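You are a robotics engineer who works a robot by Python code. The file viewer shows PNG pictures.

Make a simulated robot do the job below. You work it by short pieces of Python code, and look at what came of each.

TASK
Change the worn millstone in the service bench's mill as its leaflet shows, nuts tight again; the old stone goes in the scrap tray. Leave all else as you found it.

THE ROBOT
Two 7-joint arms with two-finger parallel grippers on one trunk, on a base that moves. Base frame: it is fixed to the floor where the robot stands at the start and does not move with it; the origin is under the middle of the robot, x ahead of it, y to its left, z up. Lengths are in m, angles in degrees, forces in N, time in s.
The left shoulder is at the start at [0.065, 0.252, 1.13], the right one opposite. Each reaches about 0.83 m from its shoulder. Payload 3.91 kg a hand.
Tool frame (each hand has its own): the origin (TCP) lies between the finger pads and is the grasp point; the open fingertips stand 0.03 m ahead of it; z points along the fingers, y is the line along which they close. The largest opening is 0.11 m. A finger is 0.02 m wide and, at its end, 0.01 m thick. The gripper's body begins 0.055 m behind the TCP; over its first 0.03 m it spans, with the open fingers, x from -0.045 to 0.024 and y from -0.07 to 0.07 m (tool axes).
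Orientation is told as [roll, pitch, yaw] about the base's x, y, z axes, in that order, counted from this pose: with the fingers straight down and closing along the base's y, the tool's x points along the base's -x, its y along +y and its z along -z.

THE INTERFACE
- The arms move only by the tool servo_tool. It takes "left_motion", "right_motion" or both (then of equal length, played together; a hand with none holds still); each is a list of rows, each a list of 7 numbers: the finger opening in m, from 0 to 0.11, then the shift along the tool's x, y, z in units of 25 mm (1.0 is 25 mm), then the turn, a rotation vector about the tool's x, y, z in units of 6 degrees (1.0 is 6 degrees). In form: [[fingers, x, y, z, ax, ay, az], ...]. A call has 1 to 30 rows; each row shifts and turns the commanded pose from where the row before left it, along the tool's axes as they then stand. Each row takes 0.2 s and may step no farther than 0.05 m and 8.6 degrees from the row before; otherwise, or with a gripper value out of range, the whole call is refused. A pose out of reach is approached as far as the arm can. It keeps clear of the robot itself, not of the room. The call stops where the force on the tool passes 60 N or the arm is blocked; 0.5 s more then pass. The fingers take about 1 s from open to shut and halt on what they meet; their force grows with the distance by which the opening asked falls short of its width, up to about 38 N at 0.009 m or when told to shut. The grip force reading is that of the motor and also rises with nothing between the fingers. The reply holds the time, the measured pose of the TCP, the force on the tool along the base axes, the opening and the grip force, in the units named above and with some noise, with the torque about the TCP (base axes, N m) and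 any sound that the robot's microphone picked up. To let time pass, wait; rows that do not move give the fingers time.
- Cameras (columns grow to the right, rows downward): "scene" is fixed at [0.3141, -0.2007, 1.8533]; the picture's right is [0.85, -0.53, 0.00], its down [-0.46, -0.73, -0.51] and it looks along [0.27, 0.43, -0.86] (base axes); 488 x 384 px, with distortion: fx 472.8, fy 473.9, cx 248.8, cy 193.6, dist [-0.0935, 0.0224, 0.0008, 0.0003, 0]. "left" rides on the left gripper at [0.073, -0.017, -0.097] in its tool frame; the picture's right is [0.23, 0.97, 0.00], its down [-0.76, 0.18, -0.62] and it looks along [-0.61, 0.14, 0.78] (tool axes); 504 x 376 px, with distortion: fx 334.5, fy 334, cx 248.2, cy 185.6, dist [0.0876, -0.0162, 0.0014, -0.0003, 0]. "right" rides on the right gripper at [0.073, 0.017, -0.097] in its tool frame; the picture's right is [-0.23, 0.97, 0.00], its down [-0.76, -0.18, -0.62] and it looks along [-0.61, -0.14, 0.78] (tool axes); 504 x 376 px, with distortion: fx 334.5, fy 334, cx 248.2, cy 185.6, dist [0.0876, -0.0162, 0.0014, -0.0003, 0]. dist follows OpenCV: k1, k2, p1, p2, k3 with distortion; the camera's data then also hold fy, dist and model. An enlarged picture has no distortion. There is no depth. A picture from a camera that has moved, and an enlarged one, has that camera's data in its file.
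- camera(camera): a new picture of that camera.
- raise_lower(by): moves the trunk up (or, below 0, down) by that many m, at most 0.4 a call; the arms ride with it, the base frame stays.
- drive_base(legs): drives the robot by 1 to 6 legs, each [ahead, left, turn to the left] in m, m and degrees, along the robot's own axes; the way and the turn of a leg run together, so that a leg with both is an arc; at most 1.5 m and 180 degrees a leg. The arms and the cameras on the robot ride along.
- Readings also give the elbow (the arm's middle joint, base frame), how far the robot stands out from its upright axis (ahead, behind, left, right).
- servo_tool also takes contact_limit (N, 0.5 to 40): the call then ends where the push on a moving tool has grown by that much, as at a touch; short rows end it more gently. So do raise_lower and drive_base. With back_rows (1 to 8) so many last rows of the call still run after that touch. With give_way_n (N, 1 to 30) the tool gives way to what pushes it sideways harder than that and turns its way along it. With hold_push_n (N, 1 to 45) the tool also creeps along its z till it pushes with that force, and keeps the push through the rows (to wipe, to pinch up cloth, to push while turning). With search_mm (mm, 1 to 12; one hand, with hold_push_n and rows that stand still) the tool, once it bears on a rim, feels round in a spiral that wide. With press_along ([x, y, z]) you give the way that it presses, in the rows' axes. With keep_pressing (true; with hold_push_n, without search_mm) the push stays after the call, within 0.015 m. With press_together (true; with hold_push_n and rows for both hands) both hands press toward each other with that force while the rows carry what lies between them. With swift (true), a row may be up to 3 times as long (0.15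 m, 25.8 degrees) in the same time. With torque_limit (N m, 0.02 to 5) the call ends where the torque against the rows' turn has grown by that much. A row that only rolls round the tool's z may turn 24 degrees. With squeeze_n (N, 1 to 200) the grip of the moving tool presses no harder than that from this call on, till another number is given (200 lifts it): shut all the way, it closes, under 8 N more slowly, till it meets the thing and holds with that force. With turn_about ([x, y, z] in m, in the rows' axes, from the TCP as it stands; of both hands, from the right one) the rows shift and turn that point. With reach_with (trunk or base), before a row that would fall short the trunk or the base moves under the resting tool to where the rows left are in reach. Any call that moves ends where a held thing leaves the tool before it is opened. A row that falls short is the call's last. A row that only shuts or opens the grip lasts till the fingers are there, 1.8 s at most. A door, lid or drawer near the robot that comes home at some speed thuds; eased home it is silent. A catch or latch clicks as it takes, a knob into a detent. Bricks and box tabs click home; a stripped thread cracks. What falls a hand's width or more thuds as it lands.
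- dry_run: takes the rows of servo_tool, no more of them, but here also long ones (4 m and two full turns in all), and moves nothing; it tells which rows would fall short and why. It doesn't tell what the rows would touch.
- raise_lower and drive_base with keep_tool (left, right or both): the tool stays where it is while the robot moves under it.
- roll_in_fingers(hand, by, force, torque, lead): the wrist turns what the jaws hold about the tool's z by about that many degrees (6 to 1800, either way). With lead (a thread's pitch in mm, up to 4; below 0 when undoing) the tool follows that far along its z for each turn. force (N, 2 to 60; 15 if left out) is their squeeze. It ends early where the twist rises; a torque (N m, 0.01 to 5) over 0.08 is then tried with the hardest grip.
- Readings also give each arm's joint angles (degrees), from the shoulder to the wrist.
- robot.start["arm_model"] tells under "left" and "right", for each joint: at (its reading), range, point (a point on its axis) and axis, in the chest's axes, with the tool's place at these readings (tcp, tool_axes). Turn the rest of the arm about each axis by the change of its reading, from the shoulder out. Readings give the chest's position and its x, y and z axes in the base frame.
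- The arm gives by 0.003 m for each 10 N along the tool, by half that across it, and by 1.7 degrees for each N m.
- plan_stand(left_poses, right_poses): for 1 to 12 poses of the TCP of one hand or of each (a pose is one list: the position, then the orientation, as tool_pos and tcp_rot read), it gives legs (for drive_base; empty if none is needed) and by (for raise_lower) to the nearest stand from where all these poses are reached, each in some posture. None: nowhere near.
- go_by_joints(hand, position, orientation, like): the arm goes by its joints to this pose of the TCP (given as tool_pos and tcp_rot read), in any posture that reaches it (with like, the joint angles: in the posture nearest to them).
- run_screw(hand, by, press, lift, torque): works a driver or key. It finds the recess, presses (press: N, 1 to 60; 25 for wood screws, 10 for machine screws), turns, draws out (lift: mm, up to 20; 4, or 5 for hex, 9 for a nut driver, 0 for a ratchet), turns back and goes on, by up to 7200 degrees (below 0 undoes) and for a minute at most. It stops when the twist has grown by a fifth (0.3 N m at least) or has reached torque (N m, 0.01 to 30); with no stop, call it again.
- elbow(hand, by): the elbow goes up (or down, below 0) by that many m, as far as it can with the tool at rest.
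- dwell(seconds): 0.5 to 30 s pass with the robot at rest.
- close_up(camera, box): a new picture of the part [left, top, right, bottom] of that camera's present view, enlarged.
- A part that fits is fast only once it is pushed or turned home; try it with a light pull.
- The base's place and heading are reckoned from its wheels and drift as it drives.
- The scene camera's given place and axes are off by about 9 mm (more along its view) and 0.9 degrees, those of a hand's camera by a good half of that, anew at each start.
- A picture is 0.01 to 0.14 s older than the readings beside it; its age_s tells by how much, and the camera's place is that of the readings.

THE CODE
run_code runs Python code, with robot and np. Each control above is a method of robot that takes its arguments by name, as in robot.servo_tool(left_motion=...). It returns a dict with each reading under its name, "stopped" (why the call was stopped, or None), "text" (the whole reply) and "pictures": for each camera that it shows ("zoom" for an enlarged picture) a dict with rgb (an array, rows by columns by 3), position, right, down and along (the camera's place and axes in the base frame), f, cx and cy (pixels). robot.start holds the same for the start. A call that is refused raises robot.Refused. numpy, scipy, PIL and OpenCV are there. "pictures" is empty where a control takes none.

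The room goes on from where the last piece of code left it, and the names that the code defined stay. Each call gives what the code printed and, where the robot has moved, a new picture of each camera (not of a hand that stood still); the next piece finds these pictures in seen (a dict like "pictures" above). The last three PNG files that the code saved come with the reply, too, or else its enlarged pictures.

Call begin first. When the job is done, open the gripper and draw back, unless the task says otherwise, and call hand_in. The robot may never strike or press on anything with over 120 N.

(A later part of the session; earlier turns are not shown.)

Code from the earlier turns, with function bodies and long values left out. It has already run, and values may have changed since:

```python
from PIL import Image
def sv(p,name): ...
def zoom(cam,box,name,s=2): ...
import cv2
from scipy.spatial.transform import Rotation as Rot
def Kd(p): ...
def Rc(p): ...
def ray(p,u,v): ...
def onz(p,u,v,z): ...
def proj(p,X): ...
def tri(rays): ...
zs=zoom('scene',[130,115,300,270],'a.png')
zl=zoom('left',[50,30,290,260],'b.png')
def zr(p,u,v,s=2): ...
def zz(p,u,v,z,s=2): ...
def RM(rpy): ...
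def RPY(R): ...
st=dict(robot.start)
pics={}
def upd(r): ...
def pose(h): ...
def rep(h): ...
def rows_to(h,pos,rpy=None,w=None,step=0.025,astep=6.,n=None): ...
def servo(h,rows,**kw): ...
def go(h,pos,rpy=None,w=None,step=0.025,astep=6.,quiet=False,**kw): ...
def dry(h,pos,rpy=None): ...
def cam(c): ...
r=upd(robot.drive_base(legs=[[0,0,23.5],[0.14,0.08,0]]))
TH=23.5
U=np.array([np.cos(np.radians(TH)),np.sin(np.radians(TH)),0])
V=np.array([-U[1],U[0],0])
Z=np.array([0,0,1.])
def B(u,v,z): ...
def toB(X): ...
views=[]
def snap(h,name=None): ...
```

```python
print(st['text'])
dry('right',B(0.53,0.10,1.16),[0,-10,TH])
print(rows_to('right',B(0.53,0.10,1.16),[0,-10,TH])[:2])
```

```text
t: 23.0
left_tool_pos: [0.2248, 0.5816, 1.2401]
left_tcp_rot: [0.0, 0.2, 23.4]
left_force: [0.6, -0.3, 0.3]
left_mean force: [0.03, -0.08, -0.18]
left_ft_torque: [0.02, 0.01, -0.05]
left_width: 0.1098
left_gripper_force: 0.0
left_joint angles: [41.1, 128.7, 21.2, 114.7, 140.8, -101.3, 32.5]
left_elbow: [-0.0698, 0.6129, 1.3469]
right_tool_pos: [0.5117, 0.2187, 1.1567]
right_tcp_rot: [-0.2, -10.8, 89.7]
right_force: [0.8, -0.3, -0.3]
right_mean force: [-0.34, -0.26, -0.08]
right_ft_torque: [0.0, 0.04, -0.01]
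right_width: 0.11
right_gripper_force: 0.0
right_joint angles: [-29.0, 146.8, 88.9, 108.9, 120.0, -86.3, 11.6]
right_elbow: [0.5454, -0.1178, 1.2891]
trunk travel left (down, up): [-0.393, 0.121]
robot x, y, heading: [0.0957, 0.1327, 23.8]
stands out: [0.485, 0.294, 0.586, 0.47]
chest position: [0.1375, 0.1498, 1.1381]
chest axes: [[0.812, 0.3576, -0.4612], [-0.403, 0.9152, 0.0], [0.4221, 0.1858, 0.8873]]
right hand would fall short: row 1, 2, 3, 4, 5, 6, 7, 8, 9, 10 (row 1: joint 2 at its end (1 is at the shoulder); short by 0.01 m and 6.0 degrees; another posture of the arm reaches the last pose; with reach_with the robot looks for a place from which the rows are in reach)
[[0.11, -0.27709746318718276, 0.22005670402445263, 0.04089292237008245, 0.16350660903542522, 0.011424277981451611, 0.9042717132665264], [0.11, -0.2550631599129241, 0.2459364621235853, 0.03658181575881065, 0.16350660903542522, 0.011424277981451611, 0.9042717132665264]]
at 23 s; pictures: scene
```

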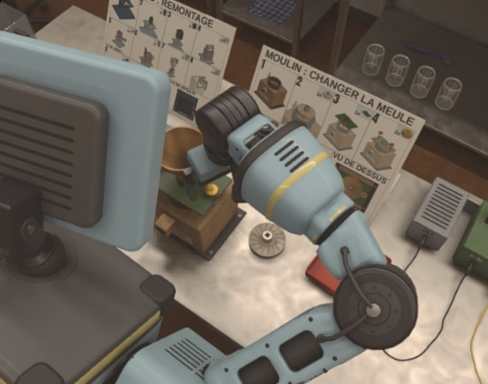

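```python
r=upd(robot.raise_lower(by=0.11)); print(r['text'])
AM=robot.start['arm_model']
def fk(h,q,chest=None):
    m=AM[h]; R=np.eye(3); t=np.zeros(3); el=None
    for i in range(7):
        a=np.array(m['axis'][i],float); a/=np.linalg.norm(a); p=np.array(m['point'][i])
        if i==3: el=R@p+t
        Ri=Rot.from_rotvec(a*np.radians(q[i]-m['at'][i])).as_matrix()
        t=R@(p-Ri@p)+t; R=R@Ri
    cp=np.array(st['chest position']); cR=np.array(st['chest axes']).T
    return cp+cR@(R@np.array(m['tcp'])+t), cR@R@np.array(m['tool_axes']).T, cp+cR@el
for h in ('left','right'):
    p,R,e=fk(h,st[h+'_joint angles']); print(p,RPY(R),e,st[h+'_tool_pos'],st[h+'_tcp_rot'],st[h+'_elbow'])
```

```text
t: 24.9
left_tool_pos: [0.2291, 0.5836, 1.346]
left_tcp_rot: [-0.1, 0.5, 23.4]
left_force: [-0.2, 0.5, 0.3]
left_ft_torque: [-0.01, 0.0, 0.01]
left_width: 0.1098
left_gripper_force: 0.1
left_joint angles: [12.7, 131.5, 23.7, 108.9, 138.2, -96.7, 29.5]
left_elbow: [-0.0799, 0.5949, 1.4833]
right_tool_pos: [0.458, 0.1941, 1.3626]
right_tcp_rot: [-13.5, -16.5, 93.0]
right_force: [-0.4, -0.8, -1.2]
right_ft_torque: [-0.02, 0.0, 0.0]
right_width: 0.11
right_gripper_force: 0.1
right_joint angles: [-33.0, 146.7, 88.8, 107.9, 119.2, -86.4, 10.4]
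right_elbow: [0.4601, -0.1572, 1.465]
trunk travel left (down, up): [-0.503, 0.011]
robot x, y, heading: [0.0958, 0.1327, 23.8]
stands out: [0.429, 0.28, 0.574, 0.471]
chest position: [0.0915, 0.129, 1.2538]
chest axes: [[0.9008, 0.3966, -0.1768], [-0.403, 0.9152, 0.0], [0.1618, 0.0712, 0.9843]]
the right hand was carried 0.059 m aside
[0.2283 0.5823 1.3462] [-0.0866  0.6078 23.3853] [-0.0734  0.5953  1.4808] [0.2291, 0.5836, 1.346] [-0.1, 0.5, 23.4] [-0.0799, 0.5949, 1.4833]
[0.4586 0.1941 1.3638] [-13.5367 -16.5132  92.8808] [ 0.4596 -0.1566  1.4647] [0.458, 0.1941, 1.3626] [-13.5, -16.5, 93.0] [0.4601, -0.1572, 1.465]
at 25 s; pictures: scene, right, left
```

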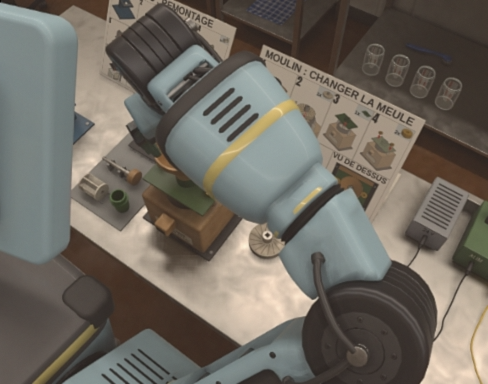

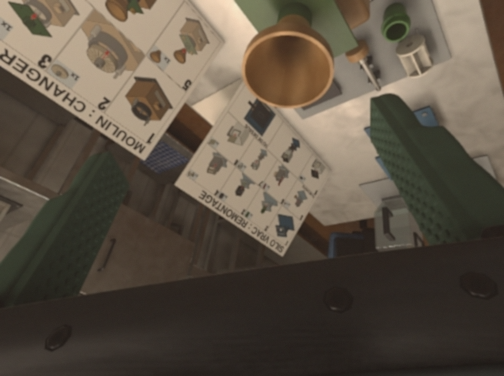

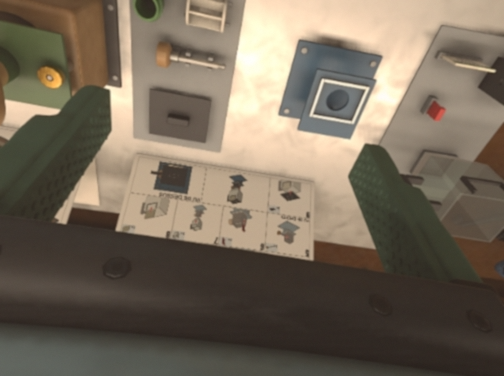

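```python
from scipy.optimize import least_squares
def ik(h,pos,rpy,q0=None,tries=1):
    rng=np.array(AM[h]['range']); R1=RM(rpy) if np.ndim(rpy)==1 else rpy
    mid=rng.mean(1); hw=(rng[:,1]-rng[:,0])/2
    def f(q):
        p,R,e=fk(h,q)
        return np.r_[(p-pos)*1000,np.degrees(Rot.from_matrix(R1.T@R).as_rotvec())*3,((q-mid)/hw)**6*1.0]
    q0=np.array(st[h+'_joint angles'] if q0 is None else q0,float)
    s=least_squares(f,np.clip(q0,rng[:,0]+1,rng[:,1]-1),bounds=(rng[:,0],rng[:,1]),max_nfev=150)
    q=s.x; return q.round(0),round(float(np.linalg.norm(s.fun[:6])),1),round(float(np.minimum(q-rng[:,0],rng[:,1]-q).min()),0),toB(fk(h,q)[2]).round(2)
qr=[10,100,30,80,100,-80,30]
for n,P in dict(nutR=B(0.607,0.057,0.985),nutL=B(0.607,0.195,0.985),nutLup=B(0.607,0.195,1.05),mid=B(0.607,0.126,0.92),stone=B(0.639,-0.077,0.81),tray=B(0.68,-0.28,0.82),park=B(0.5,-0.1,0.80),view=B(0.55,0.126,1.15)).items():
    for yaw in (0,45,90):
        print(n,yaw,'R',*ik('right',P,[0,0,TH+yaw],qr))
    print(n,'L',*ik('left',P,[0,0,TH-45],qr))
```

```text
nutR 0 R [-66. 147.  62. 110.  92. -48.  75.] 93.5 0.0 [ 0.45 -0.33  1.31]
nutR 45 R [-66. 147.  62. 110.  92. -48.  30.] 93.5 0.0 [ 0.45 -0.33  1.31]
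nutR 90 R [-66. 147.  62. 110.  92. -48. -15.] 93.5 0.0 [ 0.45 -0.33  1.31]
nutR L [-66. 147.  63. 112.  90. -42.  33.] 130.2 0.0 [0.44 0.49 1.31]
nutL 0 R [-66. 147.  64. 115.  88. -35.  83.] 191.3 0.0 [ 0.45 -0.33  1.31]
nutL 45 R [-66. 147.  64. 115.  88. -35.  38.] 191.3 0.0 [ 0.45 -0.33  1.31]
nutL 90 R [-66. 147.  64. 115.  88. -35.  -7.] 191.3 0.0 [ 0.45 -0.33  1.31]
nutL L [-66. 147.  60. 105.  95. -57.  23.] 41.2 0.0 [0.44 0.49 1.31]
nutLup 0 R [-66. 147.  72. 114.  92. -41.  81.] 175.5 0.0 [ 0.45 -0.33  1.31]
nutLup 45 R [-66. 147.  72. 114.  92. -41.  36.] 175.5 0.0 [ 0.45 -0.33  1.31]
nutLup 90 R [-66. 147.  72. 114.  92. -41.  -9.] 175.5 0.0 [ 0.45 -0.33  1.31]
nutLup L [-66. 147.  71. 103.  98. -70.  22.] 27.0 0.0 [0.44 0.49 1.31]
mid 0 R [-66. 147.  56. 113.  85. -33.  81.] 163.8 0.0 [ 0.45 -0.33  1.3 ]
mid 45 R [-66. 147.  56. 113.  85. -33.  36.] 163.8 0.0 [ 0.45 -0.33  1.3 ]
mid 90 R [-66. 147.  56. 113.  85. -33.  -9.] 163.8 0.0 [ 0.45 -0.33  1.3 ]
mid L [-66. 147.  53. 110.  88. -39.  30.] 107.0 0.0 [0.44 0.5  1.3 ]
stone 0 R [ 72.  25. -89.  73.  69. -72.  51.] 0.0 43.0 [ 0.43 -0.28  1.1 ]
stone 45 R [ 72.  25. -89.  73.  69. -72.   6.] 0.0 43.0 [ 0.43 -0.28  1.1 ]
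stone 90 R [ 71.  25. -88.  73.  68. -73. -40.] 0.0 42.0 [ 0.43 -0.28  1.1 ]
stone L [-66. 147.  50. 114.  76. -20.  42.] 310.5 0.0 [0.44 0.5  1.3 ]
tray 0 R [ 71.  39. -81.  59.  76. -70.  21.] 0.0 45.0 [ 0.4  -0.36  1.12]
tray 45 R [ 72.  39. -83.  59.  77. -70. -24.] 0.0 45.0 [ 0.4  -0.36  1.12]
tray 90 R [ 71.  39. -81.  59.  76. -70. -69.] 0.0 45.0 [ 0.4  -0.36  1.12]
tray L [-66. 147.  57. 116.  74. -17.  48.] 473.1 0.0 [0.44 0.5  1.3 ]
park 0 R [ 64.  41. -91. 105.  56. -74.  70.] 0.0 39.0 [ 0.38 -0.36  1.09]
park 45 R [ 64.  41. -91. 105.  56. -74.  25.] 0.0 39.0 [ 0.38 -0.36  1.09]
park 90 R [ 64.  41. -91. 105.  56. -74. -20.] 0.0 39.0 [ 0.38 -0.36  1.09]
park L [ 63. -23. -90.  46.  55. -78.  28.] 0.7 0.0 [0.39 0.18 1.07]
view 0 R [-66. 147.  87. 115. 100. -64.  83.] 105.5 0.0 [ 0.44 -0.32  1.32]
view 45 R [-66. 147.  87. 115. 100. -64.  38.] 105.5 0.0 [ 0.44 -0.32  1.32]
view 90 R [-66. 147.  87. 115. 100. -64.  -7.] 105.6 0.0 [ 0.44 -0.32  1.32]
view L [-66. 147.  89. 112. 102. -79.  34.] 49.3 0.0 [0.44 0.49 1.32]
at 25 s; pictures: none, as the robot has not moved
```

```python
qr=[70,25,-89,73,69,-72,30]
for n,P in dict(nutR=B(0.607,0.057,0.985),nutL=B(0.607,0.195,0.985),nutLup=B(0.607,0.195,1.05),mid=B(0.607,0.126,0.92),midup=B(0.607,0.126,1.05),stone=B(0.639,-0.077,0.81),tray=B(0.68,-0.28,0.82),park=B(0.5,-0.1,0.80),view=B(0.55,0.126,1.15)).items():
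    print(n,'R',*ik('right',P,[0,0,TH+45],qr))
    print(n,'L',*ik('left',P,[0,0,TH-45],qr))
for yaw in (-20,-45,-70):
  for roll in (0,180):
    R=RM([0,-90,TH+yaw])@Rot.from_euler('z',roll,degrees=True).as_matrix()
    for P in (B(0.607,0.126,0.99),B(0.607,0.126,1.06),B(0.55,0.40,1.10)):
        print('hop L',yaw,roll,*ik('left',P,R,[20,30,-40,100,0,0,0 if roll==0 else 100]))
```

```text
nutR R [  98.   14. -100.   86.   89.  -79.   27.] 0.0 36.0 [ 0.49 -0.22  1.23]
nutR L [  98.    5. -100.   78.   90.  -80.   27.] 0.0 28.0 [0.49 0.34 1.23]
nutL R [ 94. -10. -95.  60.  87. -83.  25.] 0.0 13.0 [ 0.48 -0.08  1.21]
nutL L [  98.   27. -100.   94.   87.  -79.   22.] 0.0 36.0 [0.46 0.46 1.23]
nutLup R [103.  -9. -97.  62.  96. -85.  26.] 0.0 14.0 [ 0.48 -0.08  1.26]
nutLup L [ 108.   27. -102.   96.   96.  -81.   22.] 0.0 34.0 [0.46 0.46 1.28]
mid R [ 88.   2. -97.  71.  80. -79.  26.] 0.0 25.0 [ 0.48 -0.15  1.17]
mid L [ 89.  16. -98.  83.  80. -78.  25.] 0.0 37.0 [0.47 0.4  1.18]
midup R [ 106.    3. -100.   77.   98.  -82.   28.] 0.0 26.0 [ 0.49 -0.16  1.28]
midup L [ 108.   17. -102.   89.   97.  -81.   26.] 0.0 34.0 [0.48 0.4  1.29]
stone R [ 72.  25. -89.  73.  69. -72.   6.] 0.0 43.0 [ 0.43 -0.28  1.1 ]
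stone L [ 72. -23. -90.  28.  66. -65.   9.] 34.1 0.0 [0.41 0.18 1.11]
tray R [ 72.  39. -83.  59.  77. -70. -24.] 0.0 45.0 [ 0.4  -0.36  1.12]
tray L [ 70. -23. -90.  39.  59. -43.  22.] 168.8 0.0 [0.41 0.18 1.1 ]
park R [ 64.  41. -91. 105.  56. -74.  25.] 0.0 39.0 [ 0.38 -0.36  1.09]
park L [ 63. -23. -90.  46.  55. -78.  28.] 0.7 0.0 [0.39 0.18 1.07]
view R [ 121.    5. -100.   88.  111.  -83.   35.] 0.0 28.0 [ 0.47 -0.17  1.36]
view L [ 122.   19. -101.  100.  110.  -83.   32.] 0.0 32.0 [0.46 0.42 1.37]
hop L -20 0 [ 19.  17. -44. 113. -45. -33.  59.] 0.0 31.0 [0.22 0.41 0.93]
hop L -20 0 [ 26.  19. -46. 122. -32. -44.  50.] 0.0 22.0 [0.26 0.42 0.95]
hop L -20 0 [-11.  41.  13. 136.  40. -21.   6.] 0.0 8.0 [0.09 0.56 1.01]
hop L -20 180 [  1. -14. -16. 113.  18. -20. 148.] 0.0 9.0 [0.13 0.25 0.93]
hop L -20 180 [  4. -16. -18. 122.   6. -32. 158.] 0.0 7.0 [0.15 0.23 0.93]
hop L -20 180 [  6.  -1.  30. 136.  62. -61. 140.] 0.0 8.0 [0.15 0.35 0.92]
hop L -45 0 [ 27.  31. -47. 110.   2.  -9.  31.] 0.0 34.0 [0.26 0.48 0.97]
hop L -45 0 [ 33.  32. -45. 119.  10. -20.  29.] 0.0 25.0 [0.29 0.5  0.99]
hop L -45 0 [ 15.  92. -35. 122.  53.  28.  19.] 0.0 22.0 [0.18 0.67 1.24]
hop L -45 180 [ 11.   4. -16. 110.  62. -33. 127.] 0.0 27.0 [0.19 0.35 0.92]
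hop L -45 180 [ 14.  -2. -12. 119.  50. -46. 139.] 0.0 21.0 [0.2  0.31 0.92]
hop L -45 180 [ -4.  43.  17. 122. 112. -39. 123.] 0.0 22.0 [0.12 0.57 1.01]
hop L -70 0 [ 48.  39. -64.  97. -23.  20.  72.] 0.0 47.0 [0.33 0.52 1.04]
hop L -70 0 [ 60.  44. -71. 106. -18.  13.  77.] 0.0 38.0 [0.35 0.55 1.09]
hop L -70 0 [ 30.  80. -38. 105.  -1.  50.  70.] 0.0 39.0 [0.2  0.66 1.19]
hop L -70 180 [ 25.  19. -25.  97. 101. -45. 108.] 0.0 42.0 [0.26 0.43 0.95]
hop L -70 180 [ 38.  33. -40. 106. 107. -30. 120.] 0.0 38.0 [0.31 0.5  1.  ]
hop L -70 180 [ 15.  35.  17. 105. 119. -78. 117.] 0.0 37.0 [0.2  0.53 0.98]
at 25 s; pictures: none, as the robot has not moved
```

```python
P=B(0.55,-0.05,1.2); o=[0,0,TH+60]
q=ik('right',P,o,qr); print(q)
r=upd(robot.go_by_joints(hand='right',position=P.tolist(),orientation=o,like=q[0].tolist())); print(r['text'])
```

```text
(array([ 130.,   33., -103.,  106.,  115.,  -87.,    9.]), 0.0, 28.0, array([ 0.41, -0.33,  1.39]))
Traceback (most recent call last):
  File "code16", line 3, in <module>
    r=upd(robot.go_by_joints(hand='right',position=P.tolist(),orientation=o,like=q[0].tolist())); print(r['text'])
          ~~~~~~~~~~~~~~~~~~^^^^^^^^^^^^^^^^^^^^^^^^^^^^^^^^^^^^^^^^^^^^^^^^^^^^^^^^^^^^^^^^^^^
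Refused: it found no way there; nothing moved
at 25 s; pictures: scene
```

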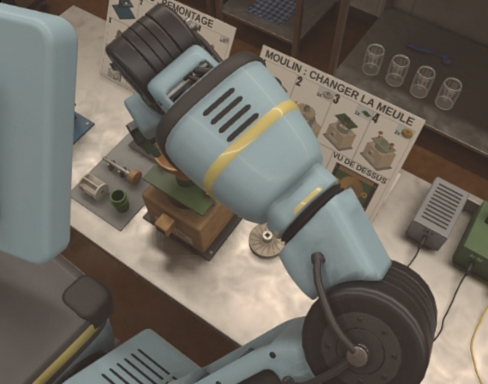

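```python
dry('right',B(0.47,-0.30,1.15),[0,0,TH+20])
r=go('right',B(0.47,-0.30,1.15),[0,0,TH+20]); print(st['right_joint angles'],toB(st['right_elbow']))
r=upd(robot.elbow(hand='right',by=-0.15)); print(r['text'])
```

```text
every row is in reach
right t 28.4 pos [0.548, -0.0869, 1.1517] rot [0.0, -0.4, 43.5] F [-0.4, -0.5, -0.2] T [0.03, 0.0, 0.0] w 0.11 g 0.0 stop None
[-35.9, 100.4, 61.0, 125.2, 103.7, -96.8, 24.8] [ 0.2284 -0.4912  1.2938]
t: 29.6
left_tool_pos: [0.2255, 0.5817, 1.3477]
left_tcp_rot: [-0.1, 0.2, 23.4]
left_force: [-1.0, 0.0, -1.3]
left_ft_torque: [-0.03, -0.01, -0.03]
left_width: 0.1098
left_gripper_force: 0.0
left_joint angles: [13.6, 131.2, 24.1, 108.8, 138.2, -97.3, 29.8]
left_elbow: [-0.0778, 0.596, 1.4752]
right_tool_pos: [0.5481, -0.0868, 1.1514]
right_tcp_rot: [-0.2, -0.3, 43.4]
right_force: [-0.3, -1.3, -0.4]
right_ft_torque: [0.02, 0.0, 0.01]
right_width: 0.11
right_gripper_force: 0.1
right_joint angles: [-55.1, 99.4, 81.8, 125.0, 102.1, -100.4, 25.6]
right_elbow: [0.412, -0.3595, 1.279]
right hand out of reach, approached as far as the arm can: row 1
trunk travel left (down, up): [-0.503, 0.011]
robot x, y, heading: [0.0956, 0.1327, 23.8]
stands out: [0.378, 0.28, 0.575, 0.644]
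chest position: [0.0915, 0.1288, 1.2519]
chest axes: [[0.8996, 0.3961, -0.1841], [-0.403, 0.9152, 0.0001], [0.1685, 0.0741, 0.9829]]
at 30 s; pictures: scene, right
```

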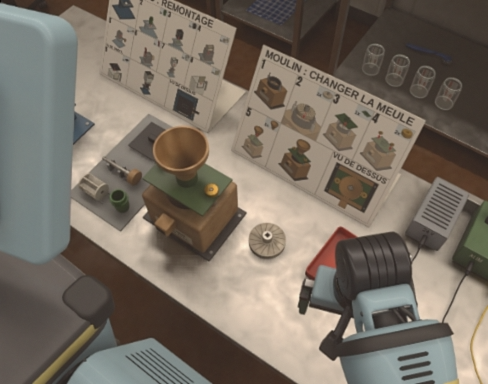

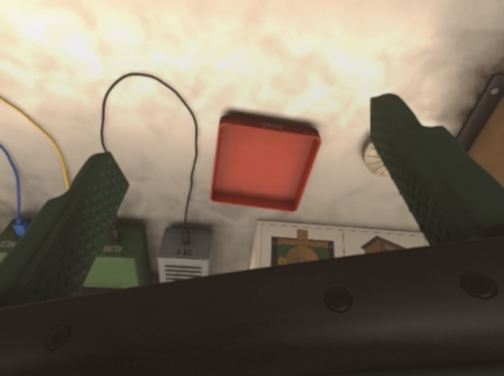

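```python
P=B(0.47,-0.28,1.15); o=[0,0,TH+20]
like=[120,78,-98,122,102,-98,26]
qa=np.array(st['right_joint angles'])
for s in np.linspace(0,1,7):
    p,R,e=fk('right',qa+(np.array(like)-qa)*s); print(toB(p),toB(e))
try:
    r=upd(robot.go_by_joints(hand='right',position=P.tolist(),orientation=o,like=like)); print(r['text'])
except Exception as e: print(e)
```

```text
[ 0.4683 -0.2994  1.1516] [ 0.2356 -0.4934  1.2787]
[ 0.457  -0.3294  1.1515] [ 0.2066 -0.4988  1.2832]
[ 0.4489 -0.3429  1.1412] [ 0.1883 -0.5023  1.2688]
[ 0.4503 -0.3363  1.1272] [ 0.1896 -0.5028  1.2483]
[ 0.4602 -0.3161  1.1186] [ 0.2087 -0.5001  1.2372]
[ 0.4723 -0.2963  1.1197] [ 0.2347 -0.4951  1.2463]
[ 0.4807 -0.2923  1.1303] [ 0.2516 -0.4892  1.2769]
t: 36.8
left_tool_pos: [0.2257, 0.5818, 1.3486]
left_tcp_rot: [-0.1, 0.1, 23.4]
left_force: [0.5, -0.4, 1.2]
left_ft_torque: [-0.04, -0.01, 0.01]
left_width: 0.1098
left_gripper_force: 0.0
left_joint angles: [12.8, 131.2, 24.2, 108.9, 138.0, -97.0, 29.8]
left_elbow: [-0.0773, 0.5951, 1.481]
right_tool_pos: [0.5427, -0.0697, 1.1514]
right_tcp_rot: [-0.1, 0.2, 43.3]
right_force: [-0.3, -0.2, 0.5]
right_ft_torque: [0.02, 0.0, -0.01]
right_width: 0.11
right_gripper_force: 0.0
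right_joint angles: [-63.9, 102.4, 90.0, 125.6, 102.0, -100.9, 29.6]
right_elbow: [0.4276, -0.3481, 1.2759]
trunk travel left (down, up): [-0.503, 0.011]
robot x, y, heading: [0.0957, 0.1327, 23.8]
stands out: [0.382, 0.28, 0.576, 0.638]
chest position: [0.0892, 0.1284, 1.2535]
chest axes: [[0.9011, 0.3968, -0.1748], [-0.403, 0.9152, -0.0001], [0.16, 0.0706, 0.9846]]
at 37 s; pictures: scene, right
```

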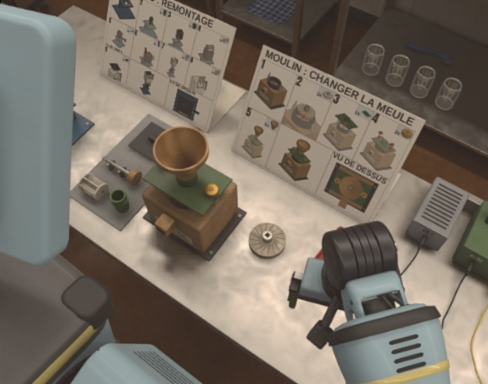

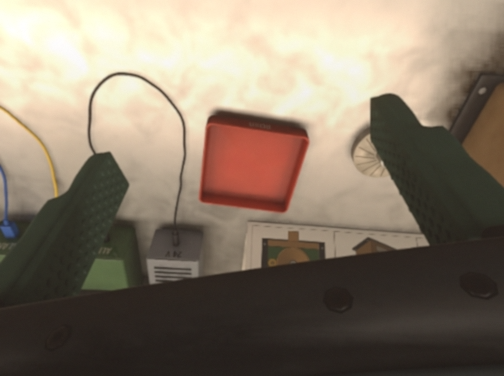

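```python
P=B(0.56,-0.15,1.13); o=[0,0,TH+30]
q=ik('right',P,o,qr); print(q)
qa=np.array(st['right_joint angles'])
for s in np.linspace(0,1,9):
    p,R,e=fk('right',qa+(q[0]-qa)*s); print(toB(p),toB(e))
dry('right',P,o)
```

```text
(array([ 122.,   49., -105.,  111.,  104.,  -86.,   30.]), 0.0, 29.0, array([ 0.38, -0.4 ,  1.33]))
[ 0.4697 -0.2794  1.1508] [ 0.2521 -0.4879  1.2779]
[ 0.4607 -0.3222  1.1487] [ 0.2099 -0.4979  1.2787]
[ 0.4543 -0.3425  1.1317] [ 0.182  -0.5027  1.2523]
[ 0.4611 -0.3311  1.1074] [ 0.1814 -0.5007  1.2125]
[ 0.4822 -0.2896  1.0897] [ 0.2114 -0.491   1.1784]
[ 0.5076 -0.23    1.0871] [ 0.2641 -0.4744  1.168 ]
[ 0.5273 -0.1724  1.0964] [ 0.3227 -0.4522  1.1919]
[ 0.5421 -0.139   1.1104] [ 0.3672 -0.4269  1.2502]
[ 0.5604 -0.1474  1.1321] [ 0.3806 -0.4009  1.3326]
every row is in reach
at 37 s; pictures: scene
```

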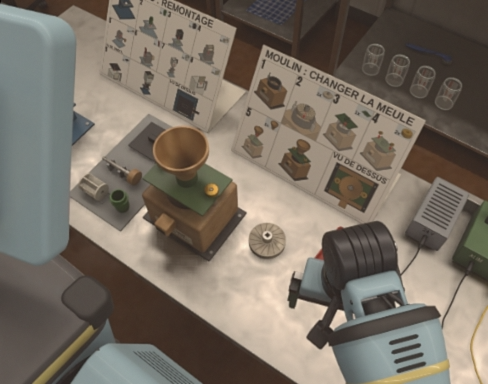

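```python
P=B(0.60,-0.15,1.05); o=[0,0,TH+30]
q=ik('right',P,o,qr); print(q)
for s in np.linspace(0,1,7):
    p,R,e=fk('right',qa+(q[0]-qa)*s); print(toB(p),toB(e))
try:
    r=upd(robot.go_by_joints(hand='right',position=P.tolist(),orientation=o,like=q[0].tolist())); print(r['text'])
except Exception as e: print(e)
```

```text
(array([ 108.,   46., -102.,  103.,   94.,  -83.,   26.]), 0.0, 32.0, array([ 0.41, -0.39,  1.28]))
[ 0.4697 -0.2794  1.1508] [ 0.2521 -0.4879  1.2779]
[ 0.4615 -0.3418  1.1346] [ 0.197  -0.5006  1.2689]
[ 0.4613 -0.3577  1.0916] [ 0.1743 -0.5019  1.2193]
[ 0.4883 -0.3128  1.0465] [ 0.2039 -0.4889  1.1647]
[ 0.5287 -0.2291  1.0269] [ 0.2763 -0.4625  1.1453]
[ 0.5622 -0.1571  1.0305] [ 0.3571 -0.4268  1.1846]
[ 0.5984 -0.1509  1.0516] [ 0.4056 -0.3876  1.2788]
t: 43.7
left_tool_pos: [0.2257, 0.5816, 1.3487]
left_tcp_rot: [-0.1, 0.1, 23.4]
left_force: [0.1, 0.1, -0.8]
left_ft_torque: [-0.03, 0.02, 0.0]
left_width: 0.1098
left_gripper_force: 0.1
left_joint angles: [13.1, 131.4, 23.9, 108.9, 138.2, -96.9, 29.6]
left_elbow: [-0.0774, 0.5956, 1.4802]
right_tool_pos: [0.6097, 0.1019, 1.0499]
right_tcp_rot: [-0.1, -0.2, 53.5]
right_force: [-0.9, -0.7, -1.2]
right_ft_torque: [-0.02, 0.02, 0.02]
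right_width: 0.11
right_gripper_force: 0.0
right_joint angles: [104.7, 46.3, -97.8, 102.8, 92.1, -84.9, 26.5]
right_elbow: [0.5276, -0.1952, 1.2649]
trunk travel left (down, up): [-0.502, 0.012]
robot x, y, heading: [0.0957, 0.1327, 23.8]
stands out: [0.511, 0.28, 0.575, 0.543]
chest position: [0.0894, 0.1282, 1.2534]
chest axes: [[0.901, 0.3968, -0.1755], [-0.403, 0.9152, 0.0], [0.1607, 0.0707, 0.9845]]
at 44 s; pictures: scene, right
```

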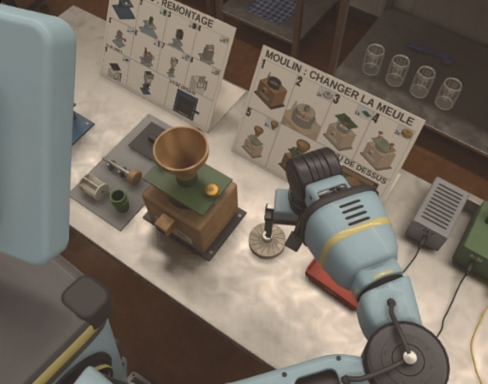

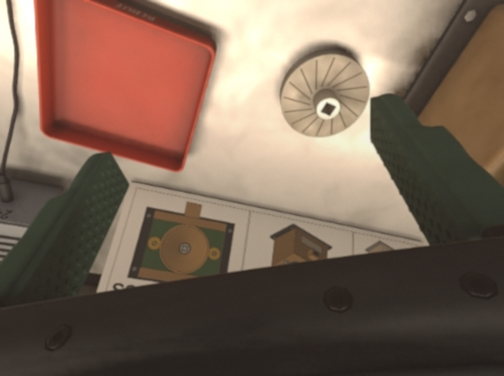

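```python
print(toB(onz(pics['right'],329,108,0.815)),toB(onz(pics['right'],470,15,0.785)))
feat={'stone':B(0.642,-0.075,0.815),'nR':B(0.603,0.058,0.965),'nL':B(0.612,0.196,0.965)}
for n,(p,uv) in {'bFR':(zs,(470,680)),'bBR':(zs,(611,498)),'bFL':(zl,(728,151)),'bBL':(zl,(787,408))}.items():
    feat[n]=zz(p,*uv,0.785); print(n,toB(feat[n]))
crops=[]
def visible(p,uv):
    u,v=uv
    return 8<u<496 and 8<v<(300-0.13*u if p['h']=='right' else 215+0.13*u)
def grab(h,names=None,half=30):
    p=snap(h)
    for n,X in feat.items():
        if names and n not in names: continue
        if (X-p['position'])@p['along']<0.03: continue
        uv=proj(p,X)
        if not visible(p,uv): continue
        u=np.clip(uv[0],half*1.34,503-half*1.34); v=np.clip(uv[1],half,375-half)
        z=dict(robot.close_up(camera=h,box=[int(u-half*1.34),int(v-half),int(u+half*1.34),int(v+half)])['pictures']['zoom'])
        z.update(n=n,tp=p['tp'],tR=p['tR'],h=h,vi=len(views)-1); crops.append(z)
from PIL import ImageDraw
def sheet(cs,name,cols=6,sz=(168,125),i0=0):
    rows=(len(cs)+cols-1)//cols
    im=Image.new('RGB',(cols*sz[0],rows*sz[1]))
    for i,c in enumerate(cs):
        t=Image.fromarray(c['rgb']).copy(); d=ImageDraw.Draw(t)
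        if c.get('uv') is not None:
            u,v=c['uv']; d.line([u-14,v,u+14,v],fill=(255,0,0),width=3); d.line([u,v-14,u,v+14],fill=(255,0,0),width=3)
        t=t.resize(sz); ImageDraw.Draw(t).text((2,2),f"{i+i0} {c['n']}",fill=(0,255,255))
        im.paste(t,((i%cols)*sz[0],(i//cols)*sz[1]))
    im.save(name)
grab('right')
for P,o in [(B(0.60,-0.07,0.95),[0,0,TH+10]),(B(0.60,-0.06,1.08),[0,8,TH+90]),(B(0.66,-0.02,1.10),[0,0,TH+140]),(B(0.56,0.02,1.13),[0,8,TH+40]),(B(0.53,0.10,1.13),[0,8,TH-10]),(B(0.53,0.03,1.13),[0,5,TH-50])]:
    go('right',P,o); grab('right')
sheet(crops,'a.png')
```

```text
[0.5787 0.2583 0.815 ] [0.3768 0.2652 0.785 ]
bFR [0.5377 0.027  0.785 ]
bBR [0.6603 0.0273 0.785 ]
bFL [0.5436 0.2253 0.785 ]
bBL [0.6691 0.2291 0.785 ]
right t 45.8 pos [0.5783, 0.1748, 0.9523] rot [-0.2, 0.4, 33.6] F [0.8, -0.2, -0.5] T [0.0, 0.01, 0.0] w 0.11 g 0.1 stop None
right t 49.5 pos [0.5731, 0.1832, 1.0771] rot [-0.1, 8.0, 113.2] F [0.4, 0.0, 0.8] T [0.0, 0.0, 0.01] w 0.11 g 0.0 stop None
right t 52.1 pos [0.6141, 0.244, 1.1003] rot [0.2, 0.0, 163.8] F [-0.3, -0.1, 0.5] T [0.01, -0.01, 0.02] w 0.11 g 0.1 stop None
right t 56.5 pos [0.5053, 0.2439, 1.1317] rot [0.1, 7.8, 63.6] F [0.0, -0.2, 0.4] T [-0.01, 0.01, -0.02] w 0.11 g 0.1 stop None
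right t 59.3 pos [0.4446, 0.3036, 1.1295] rot [-0.4, 7.9, 13.4] F [0.2, 0.6, 0.0] T [-0.01, -0.02, 0.01] w 0.11 g 0.0 stop None
right t 61.7 pos [0.4762, 0.2383, 1.1281] rot [0.0, 5.3, -27.0] F [-0.5, -0.6, 0.3] T [0.02, 0.0, -0.02] w 0.11 g 0.1 stop None
at 62 s; pictures: scene, right, a.png
```

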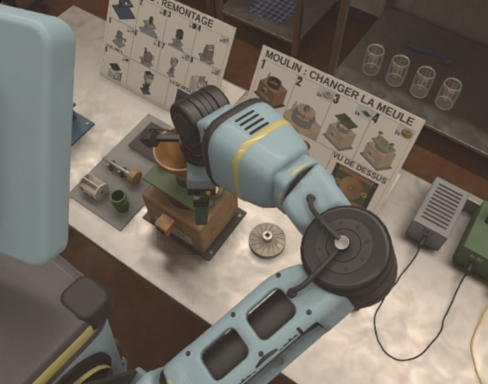

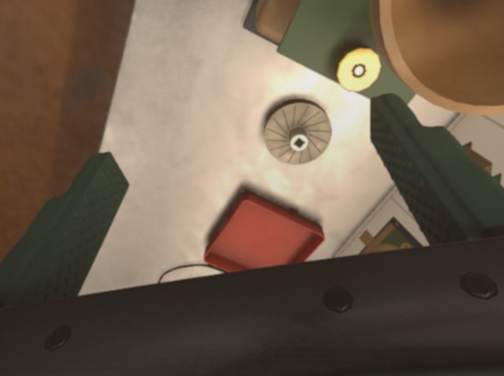

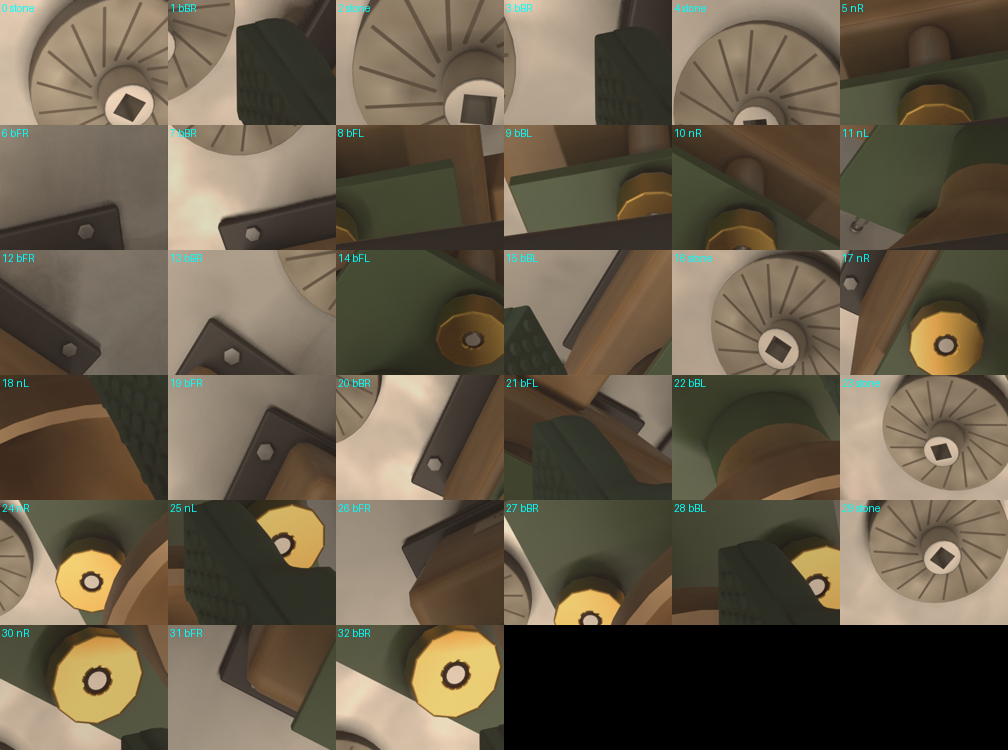

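```python
def refine(c,u,v,dark,rad):
    g=cv2.GaussianBlur(cv2.cvtColor(c['rgb'],cv2.COLOR_RGB2GRAY).astype(np.float32),(0,0),1.5)
    H,Wd=g.shape; yy,xx=np.mgrid[:H,:Wd]; rr=np.hypot(xx-u,yy-v)
    inner=np.median(g[rr<rad*0.3]); reg=g[rr<rad*1.5]
    outer=np.percentile(reg,85) if dark else np.percentile(reg,12)
    th=(inner*0.4+outer*0.6) if dark else (inner*0.65+outer*0.35)
    m=((g<th) if dark else (g>th))&(rr<rad*1.6)
    n,lab=cv2.connectedComponents(m.astype(np.uint8),connectivity=4); m=lab==lab[int(v),int(u)]
    return float(xx[m].mean()),float(yy[m].mean()),m
seeds={0:('stone',129,107),6:('bFR',86,231),7:('bBR',253,234),12:('bFR',69,349),13:('bBR',231,356),14:('nR',473,340),16:('stone',778,349),17:('nR',946,345),19:('bFR',265,452),20:('bBR',434,464),23:('stone',941,451),24:('nR',91,581),29:('stone',942,557),30:('nR',97,680)}
obs=[]
for i,(n,x,y) in seeds.items():
    c=crops[i]; u=(x-(i%6)*168+.5)*3-.5; v=(y-(i//6)*125+.5)*376/125-.5
    uu,vv,m=refine(c,u,v,n=='stone',40 if n=='stone' else 26)
    print(i,n,round(uu-u,1),round(vv-v,1),m.sum())
    c['n']=n;c['uv']=(uu,vv);obs.append(c)
sheet(obs,'a.png',cols=4,sz=(252,188))
for n in ('stone','bFR','bBR','nR'):
    X,e=tri([ray(c,*c['uv']) for c in obs if c['n']==n]); print(n,toB(X),e)
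```

```text
0 stone -0.0 0.6 4685
6 bFR -1.9 -0.3 1491
7 bBR -4.0 -0.5 1166
12 bFR 1.0 0.3 1180
13 bBR 0.4 -1.7 1521
14 nR -0.9 -2.1 1175
16 stone -0.5 -0.2 3625
17 nR -1.0 0.4 1399
19 bFR -1.4 -1.4 1658
20 bBR -1.1 0.7 1045
23 stone -0.7 1.4 2251
24 nR 0.7 1.6 1255
29 stone -0.3 1.8 2690
30 nR -0.4 0.7 2249
stone [ 0.6432 -0.0549  0.8449] [0.0027, 0.0023, 0.0006, 0.0038]
bFR [0.5436 0.038  0.8218] [0.0007, 0.002, 0.0023]
bBR [0.6606 0.0409 0.8221] [0.0006, 0.0019, 0.0022]
nR [0.599  0.0659 0.9935] [0.0047, 0.002, 0.0017, 0.0044]
at 62 s; pictures: a.png
```

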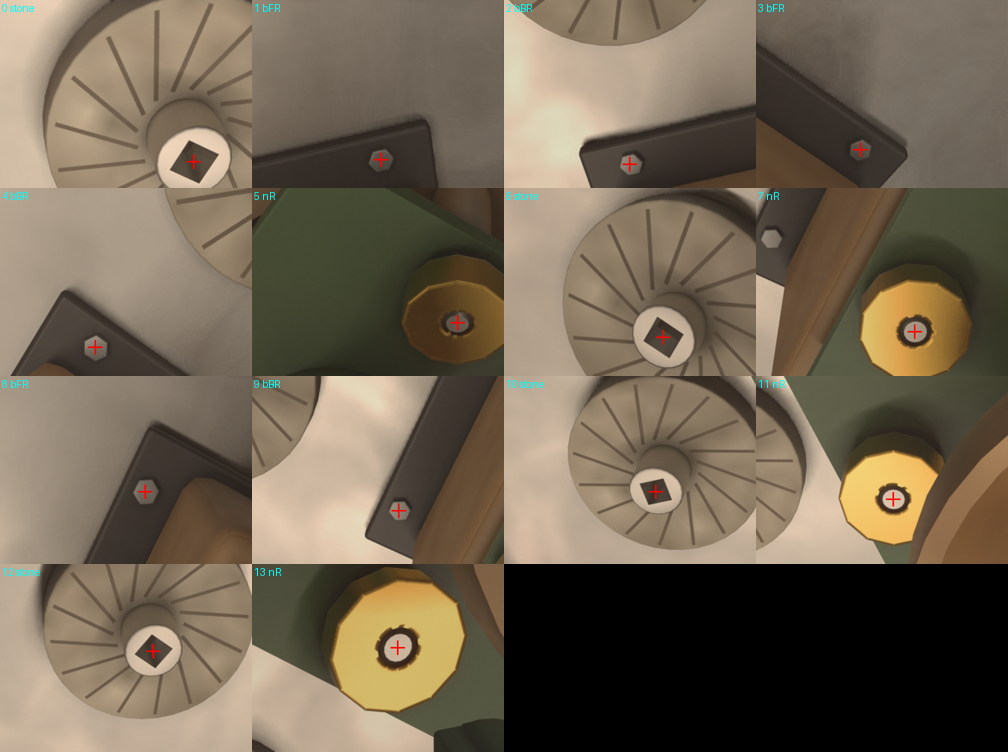

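```python
CAL={'right':np.zeros(6),'left':np.zeros(6)}
def corr(c,x=None):
    x=CAL[c['h']] if x is None else x
    tR=c['tR']; dR=tR@Rot.from_rotvec(x[3:]).as_matrix()@tR.T
    d=dict(c); d['position']=np.array(c['position'])+tR@x[:3]
    for k in ('right','down','along'): d[k]=dR@np.array(c[k])
    return d
def bundle(obs,hands=('right',)):
    names=sorted({c['n'] for c in obs}); names=[n for n in names if sum(c['n']==n for c in obs)>1]
    obs=[c for c in obs if c['n'] in names]
    X0=np.array([tri([ray(corr(c),*c['uv']) for c in obs if c['n']==n])[0] for n in names])
    nh=len(hands)
    def f(x):
        X=x[6*nh:].reshape(-1,3); res=[]
        for c in obs:
            xc=x[6*hands.index(c['h']):][:6] if c['h'] in hands else None
            d=corr(c,xc); P=X[names.index(c['n'])]
            dist=np.linalg.norm(P-d['position'])
            res+=list((proj(d,P)-c['uv'])/d['f']*dist/(0.0002+0.0012*dist))
        for k in range(nh): res+=list(x[6*k:6*k+3]/0.004)+list(x[6*k+3:6*k+6]/0.008)
        return np.array(res)
    s=least_squares(f,np.r_[np.concatenate([CAL[h] for h in hands]),X0.ravel()],x_scale=0.001,loss='soft_l1',f_scale=1.5)
    sd=np.sqrt(np.diag(np.linalg.inv(s.jac.T@s.jac)))
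    for k,h in enumerate(hands):
        CAL[h]=s.x[6*k:6*k+6]; print(h,'mm',CAL[h][:3]*1000,'+-',sd[6*k:6*k+3]*1000,'deg',np.degrees(CAL[h][3:]),'+-',np.degrees(sd[6*k+3:6*k+6]))
    for i,n in enumerate(names):
        feat[n]=s.x[6*nh+3*i:][:3]
        print(n,toB(feat[n]),'+-',sd[6*nh+3*i:][:3].round(4),tri([ray(corr(c),*c['uv']) for c in obs if c['n']==n])[1])
    print('rms',np.sqrt(np.mean(s.fun**2)))
bundle(obs)
for c in obs[:1]+obs[5:6]: print(c['tR'].T@(c['position']-c['tp']), c['tR'].T@c['along'],c['age_s'])
```

```text
right mm [1.1515 4.5093 3.2507] +- [1.4437 1.2766 3.7664] deg [ 0.1304  0.0256 -0.1211] +- [0.1784 0.2485 0.26  ]
bBR [0.6585 0.042  0.8112] +- [0.0006 0.0007 0.0043] [0.0007, 0.0006, 0.0003]
bFR [0.5393 0.0386 0.8115] +- [0.0007 0.0006 0.0043] [0.0006, 0.0005, 0.0002]
nR [0.5981 0.0684 0.9872] +- [0.0004 0.0004 0.0037] [0.0002, 0.0001, 0.0006, 0.0006]
stone [ 0.6427 -0.0518  0.8398] +- [0.0006 0.0006 0.0041] [0.0007, 0.0006, 0.0004, 0.0005]
rms 0.5939973479744592
[ 0.0723  0.016  -0.0972] [-0.6057 -0.1407  0.7831] 0.039
[ 0.0726  0.0162 -0.0977] [-0.6052 -0.1396  0.7837] 0.037
at 62 s; pictures: none, as the robot has not moved
```

```python
go('right',B(0.53,-0.12,1.13),[0,0,TH+20])
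go('left',B(0.48,0.44,1.18),[0,0,TH-20]); print(st['left_joint angles'])
P=B(0.60,0.33,1.12); o=[0,0,TH-30]
q=ik('left',P,o,qr); print(q)
qa=np.array(st['left_joint angles'])
for s in np.linspace(0,1,7):
    p,R,e=fk('left',qa+(q[0]-qa)*s); print(toB(p),toB(e))
```

```text
right t 65.0 pos [0.5335, 0.1013, 1.1296] rot [0.0, -0.2, 43.7] F [0.2, -0.8, -0.3] T [0.02, 0.02, 0.0] w 0.11 g 0.1 stop None
left t 66.8 pos [0.2658, 0.5946, 1.1807] rot [0.0, 0.3, 3.5] F [-0.3, 0.6, -0.6] T [0.03, 0.0, -0.03] w 0.1098 g 0.0 stop None
[-5.3, 124.3, 20.9, 121.3, 120.1, -75.9, 18.1]
(array([ 119.,   46., -105.,  101.,  102.,  -86.,   23.]), 0.0, 29.0, array([0.39, 0.56, 1.32]))
[0.4811 0.4384 1.1805] [0.2288 0.6032 1.4323]
[0.4717 0.5089 1.1704] [0.1683 0.6442 1.373 ]
[0.4766 0.5218 1.131 ] [0.1588 0.6649 1.2955]
[0.5055 0.4816 1.0947] [0.2004 0.6641 1.2335]
[0.5428 0.4132 1.082 ] [0.2734 0.643  1.2142]
[0.5745 0.3519 1.0922] [0.347  0.6049 1.2478]
[0.6039 0.3282 1.1236] [0.3912 0.5543 1.3254]
at 67 s; pictures: scene, right, left
```

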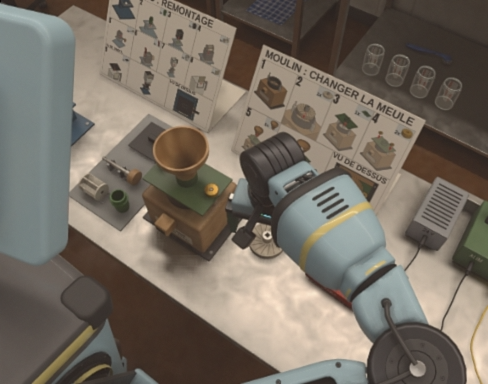

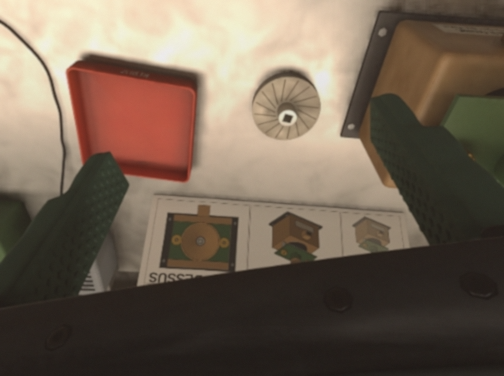

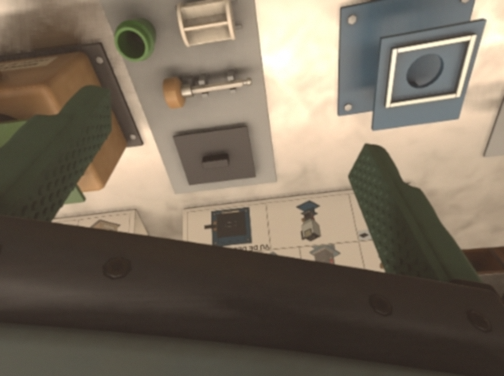

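```python
grab('right',['stone','bFR','bBR']); n0=len(crops)-3
P=B(0.60,0.35,1.14); o=[0,0,TH-30]
q=ik('left',P,o,qr)
r=upd(robot.go_by_joints(hand='left',position=P.tolist(),orientation=o,like=q[0].tolist())); rep('left'); print(st['left_joint angles'],toB(st['left_elbow']))
```

```text
left t 72.9 pos [0.4104, 0.5602, 1.1398] rot [0.1, -0.1, -6.5] F [-0.3, -1.0, 0.2] T [0.01, 0.03, 0.01] w 0.1098 g 0.0 stop None
[123.2, 48.3, -107.4, 100.8, 104.8, -87.4, 19.4] [0.3765 0.5631 1.3369]
at 73 s; pictures: scene, left, 120_zoom.png, 121_zoom.png, 122_zoom.png
```

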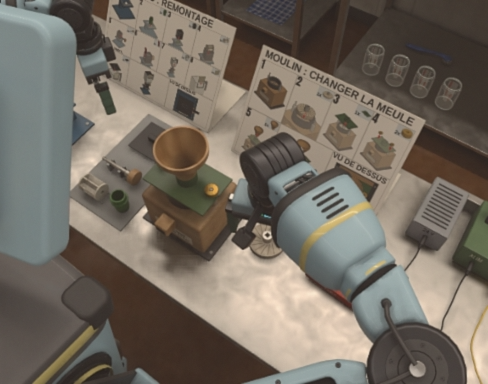

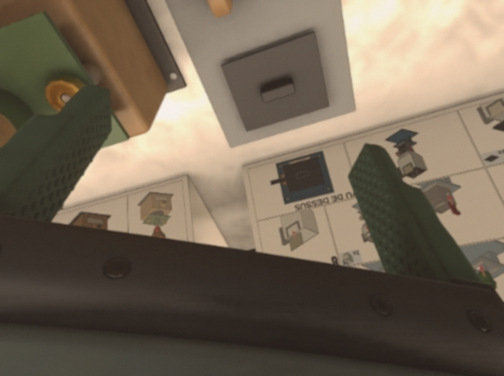

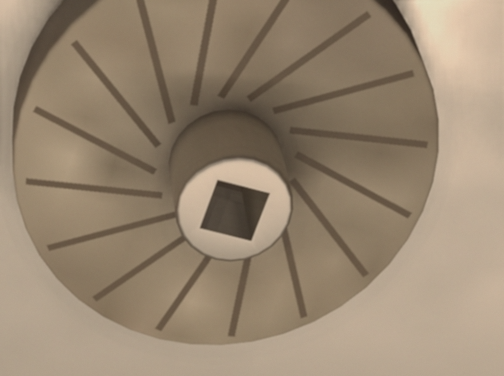

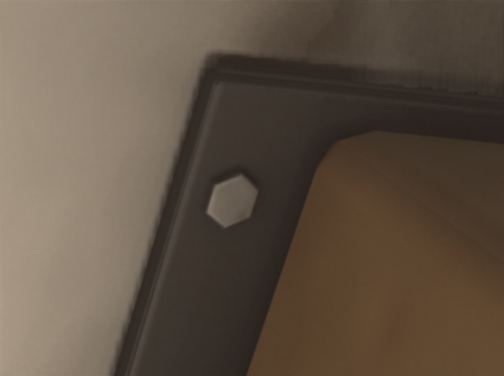

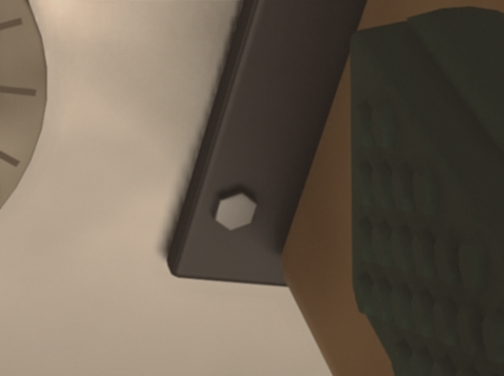

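```python
for c,uv in zip(crops[-3:],[(234.5,210),(232,201),(235.5,211)]): c['uv']=uv; obs.append(c)
feat['nL']=B(0.595,0.199,0.987); feat['bFL']=B(0.534,0.228,0.811); feat['bBL']=B(0.653,0.231,0.811)
go('right',B(0.53,-0.22,1.10),[0,0,TH+20])
n0=len(crops)
for P,o in [(B(0.57,0.27,1.14),[0,8,TH-30]),(B(0.60,0.30,1.10),[0,5,TH-90]),(B(0.66,0.28,1.14),[0,0,TH-130]),(B(0.52,0.24,1.14),[0,0,TH]),(B(0.50,0.16,1.14),[0,0,TH+35]),(B(0.48,0.12,1.15),[0,0,TH-20])]:
    go('left',P,o); grab('left')
sheet(crops[n0:],'a.png',i0=n0)
```

```text
right t 74.5 pos [0.5733, 0.0103, 1.1013] rot [0.0, 0.0, 43.5] F [-0.5, 0.5, 0.0] T [0.0, 0.0, 0.01] w 0.11 g 0.0 stop None
left t 75.8 pos [0.4156, 0.4744, 1.1419] rot [0.0, 7.8, -6.5] F [-0.4, -0.6, 0.4] T [0.03, 0.0, -0.02] w 0.1098 g 0.1 stop None
left t 78.7 pos [0.4306, 0.5144, 1.0996] rot [-0.3, 5.0, -66.6] F [0.1, -0.6, -0.8] T [-0.01, 0.0, -0.04] w 0.1098 g 0.1 stop None
left t 80.9 pos [0.4938, 0.5192, 1.1386] rot [0.0, 0.0, -106.5] F [0.0, 0.0, 0.4] T [0.01, 0.0, 0.01] w 0.1098 g 0.1 stop None
left t 86.3 pos [0.3814, 0.4282, 1.14] rot [0.2, 0.1, 23.7] F [-0.4, 0.0, -0.1] T [-0.01, 0.0, 0.0] w 0.1098 g 0.0 stop None
left t 88.4 pos [0.3932, 0.3457, 1.1418] rot [0.3, -0.2, 58.5] F [-0.1, -0.1, 0.3] T [0.0, -0.02, 0.02] w 0.1098 g 0.0 stop None
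left t 91.5 pos [0.3935, 0.3019, 1.1484] rot [-0.2, -0.1, 3.6] F [-0.1, 0.1, -0.5] T [-0.02, 0.03, 0.0] w 0.1098 g 0.0 stop None
at 92 s; pictures: scene, right, left, a.png
```

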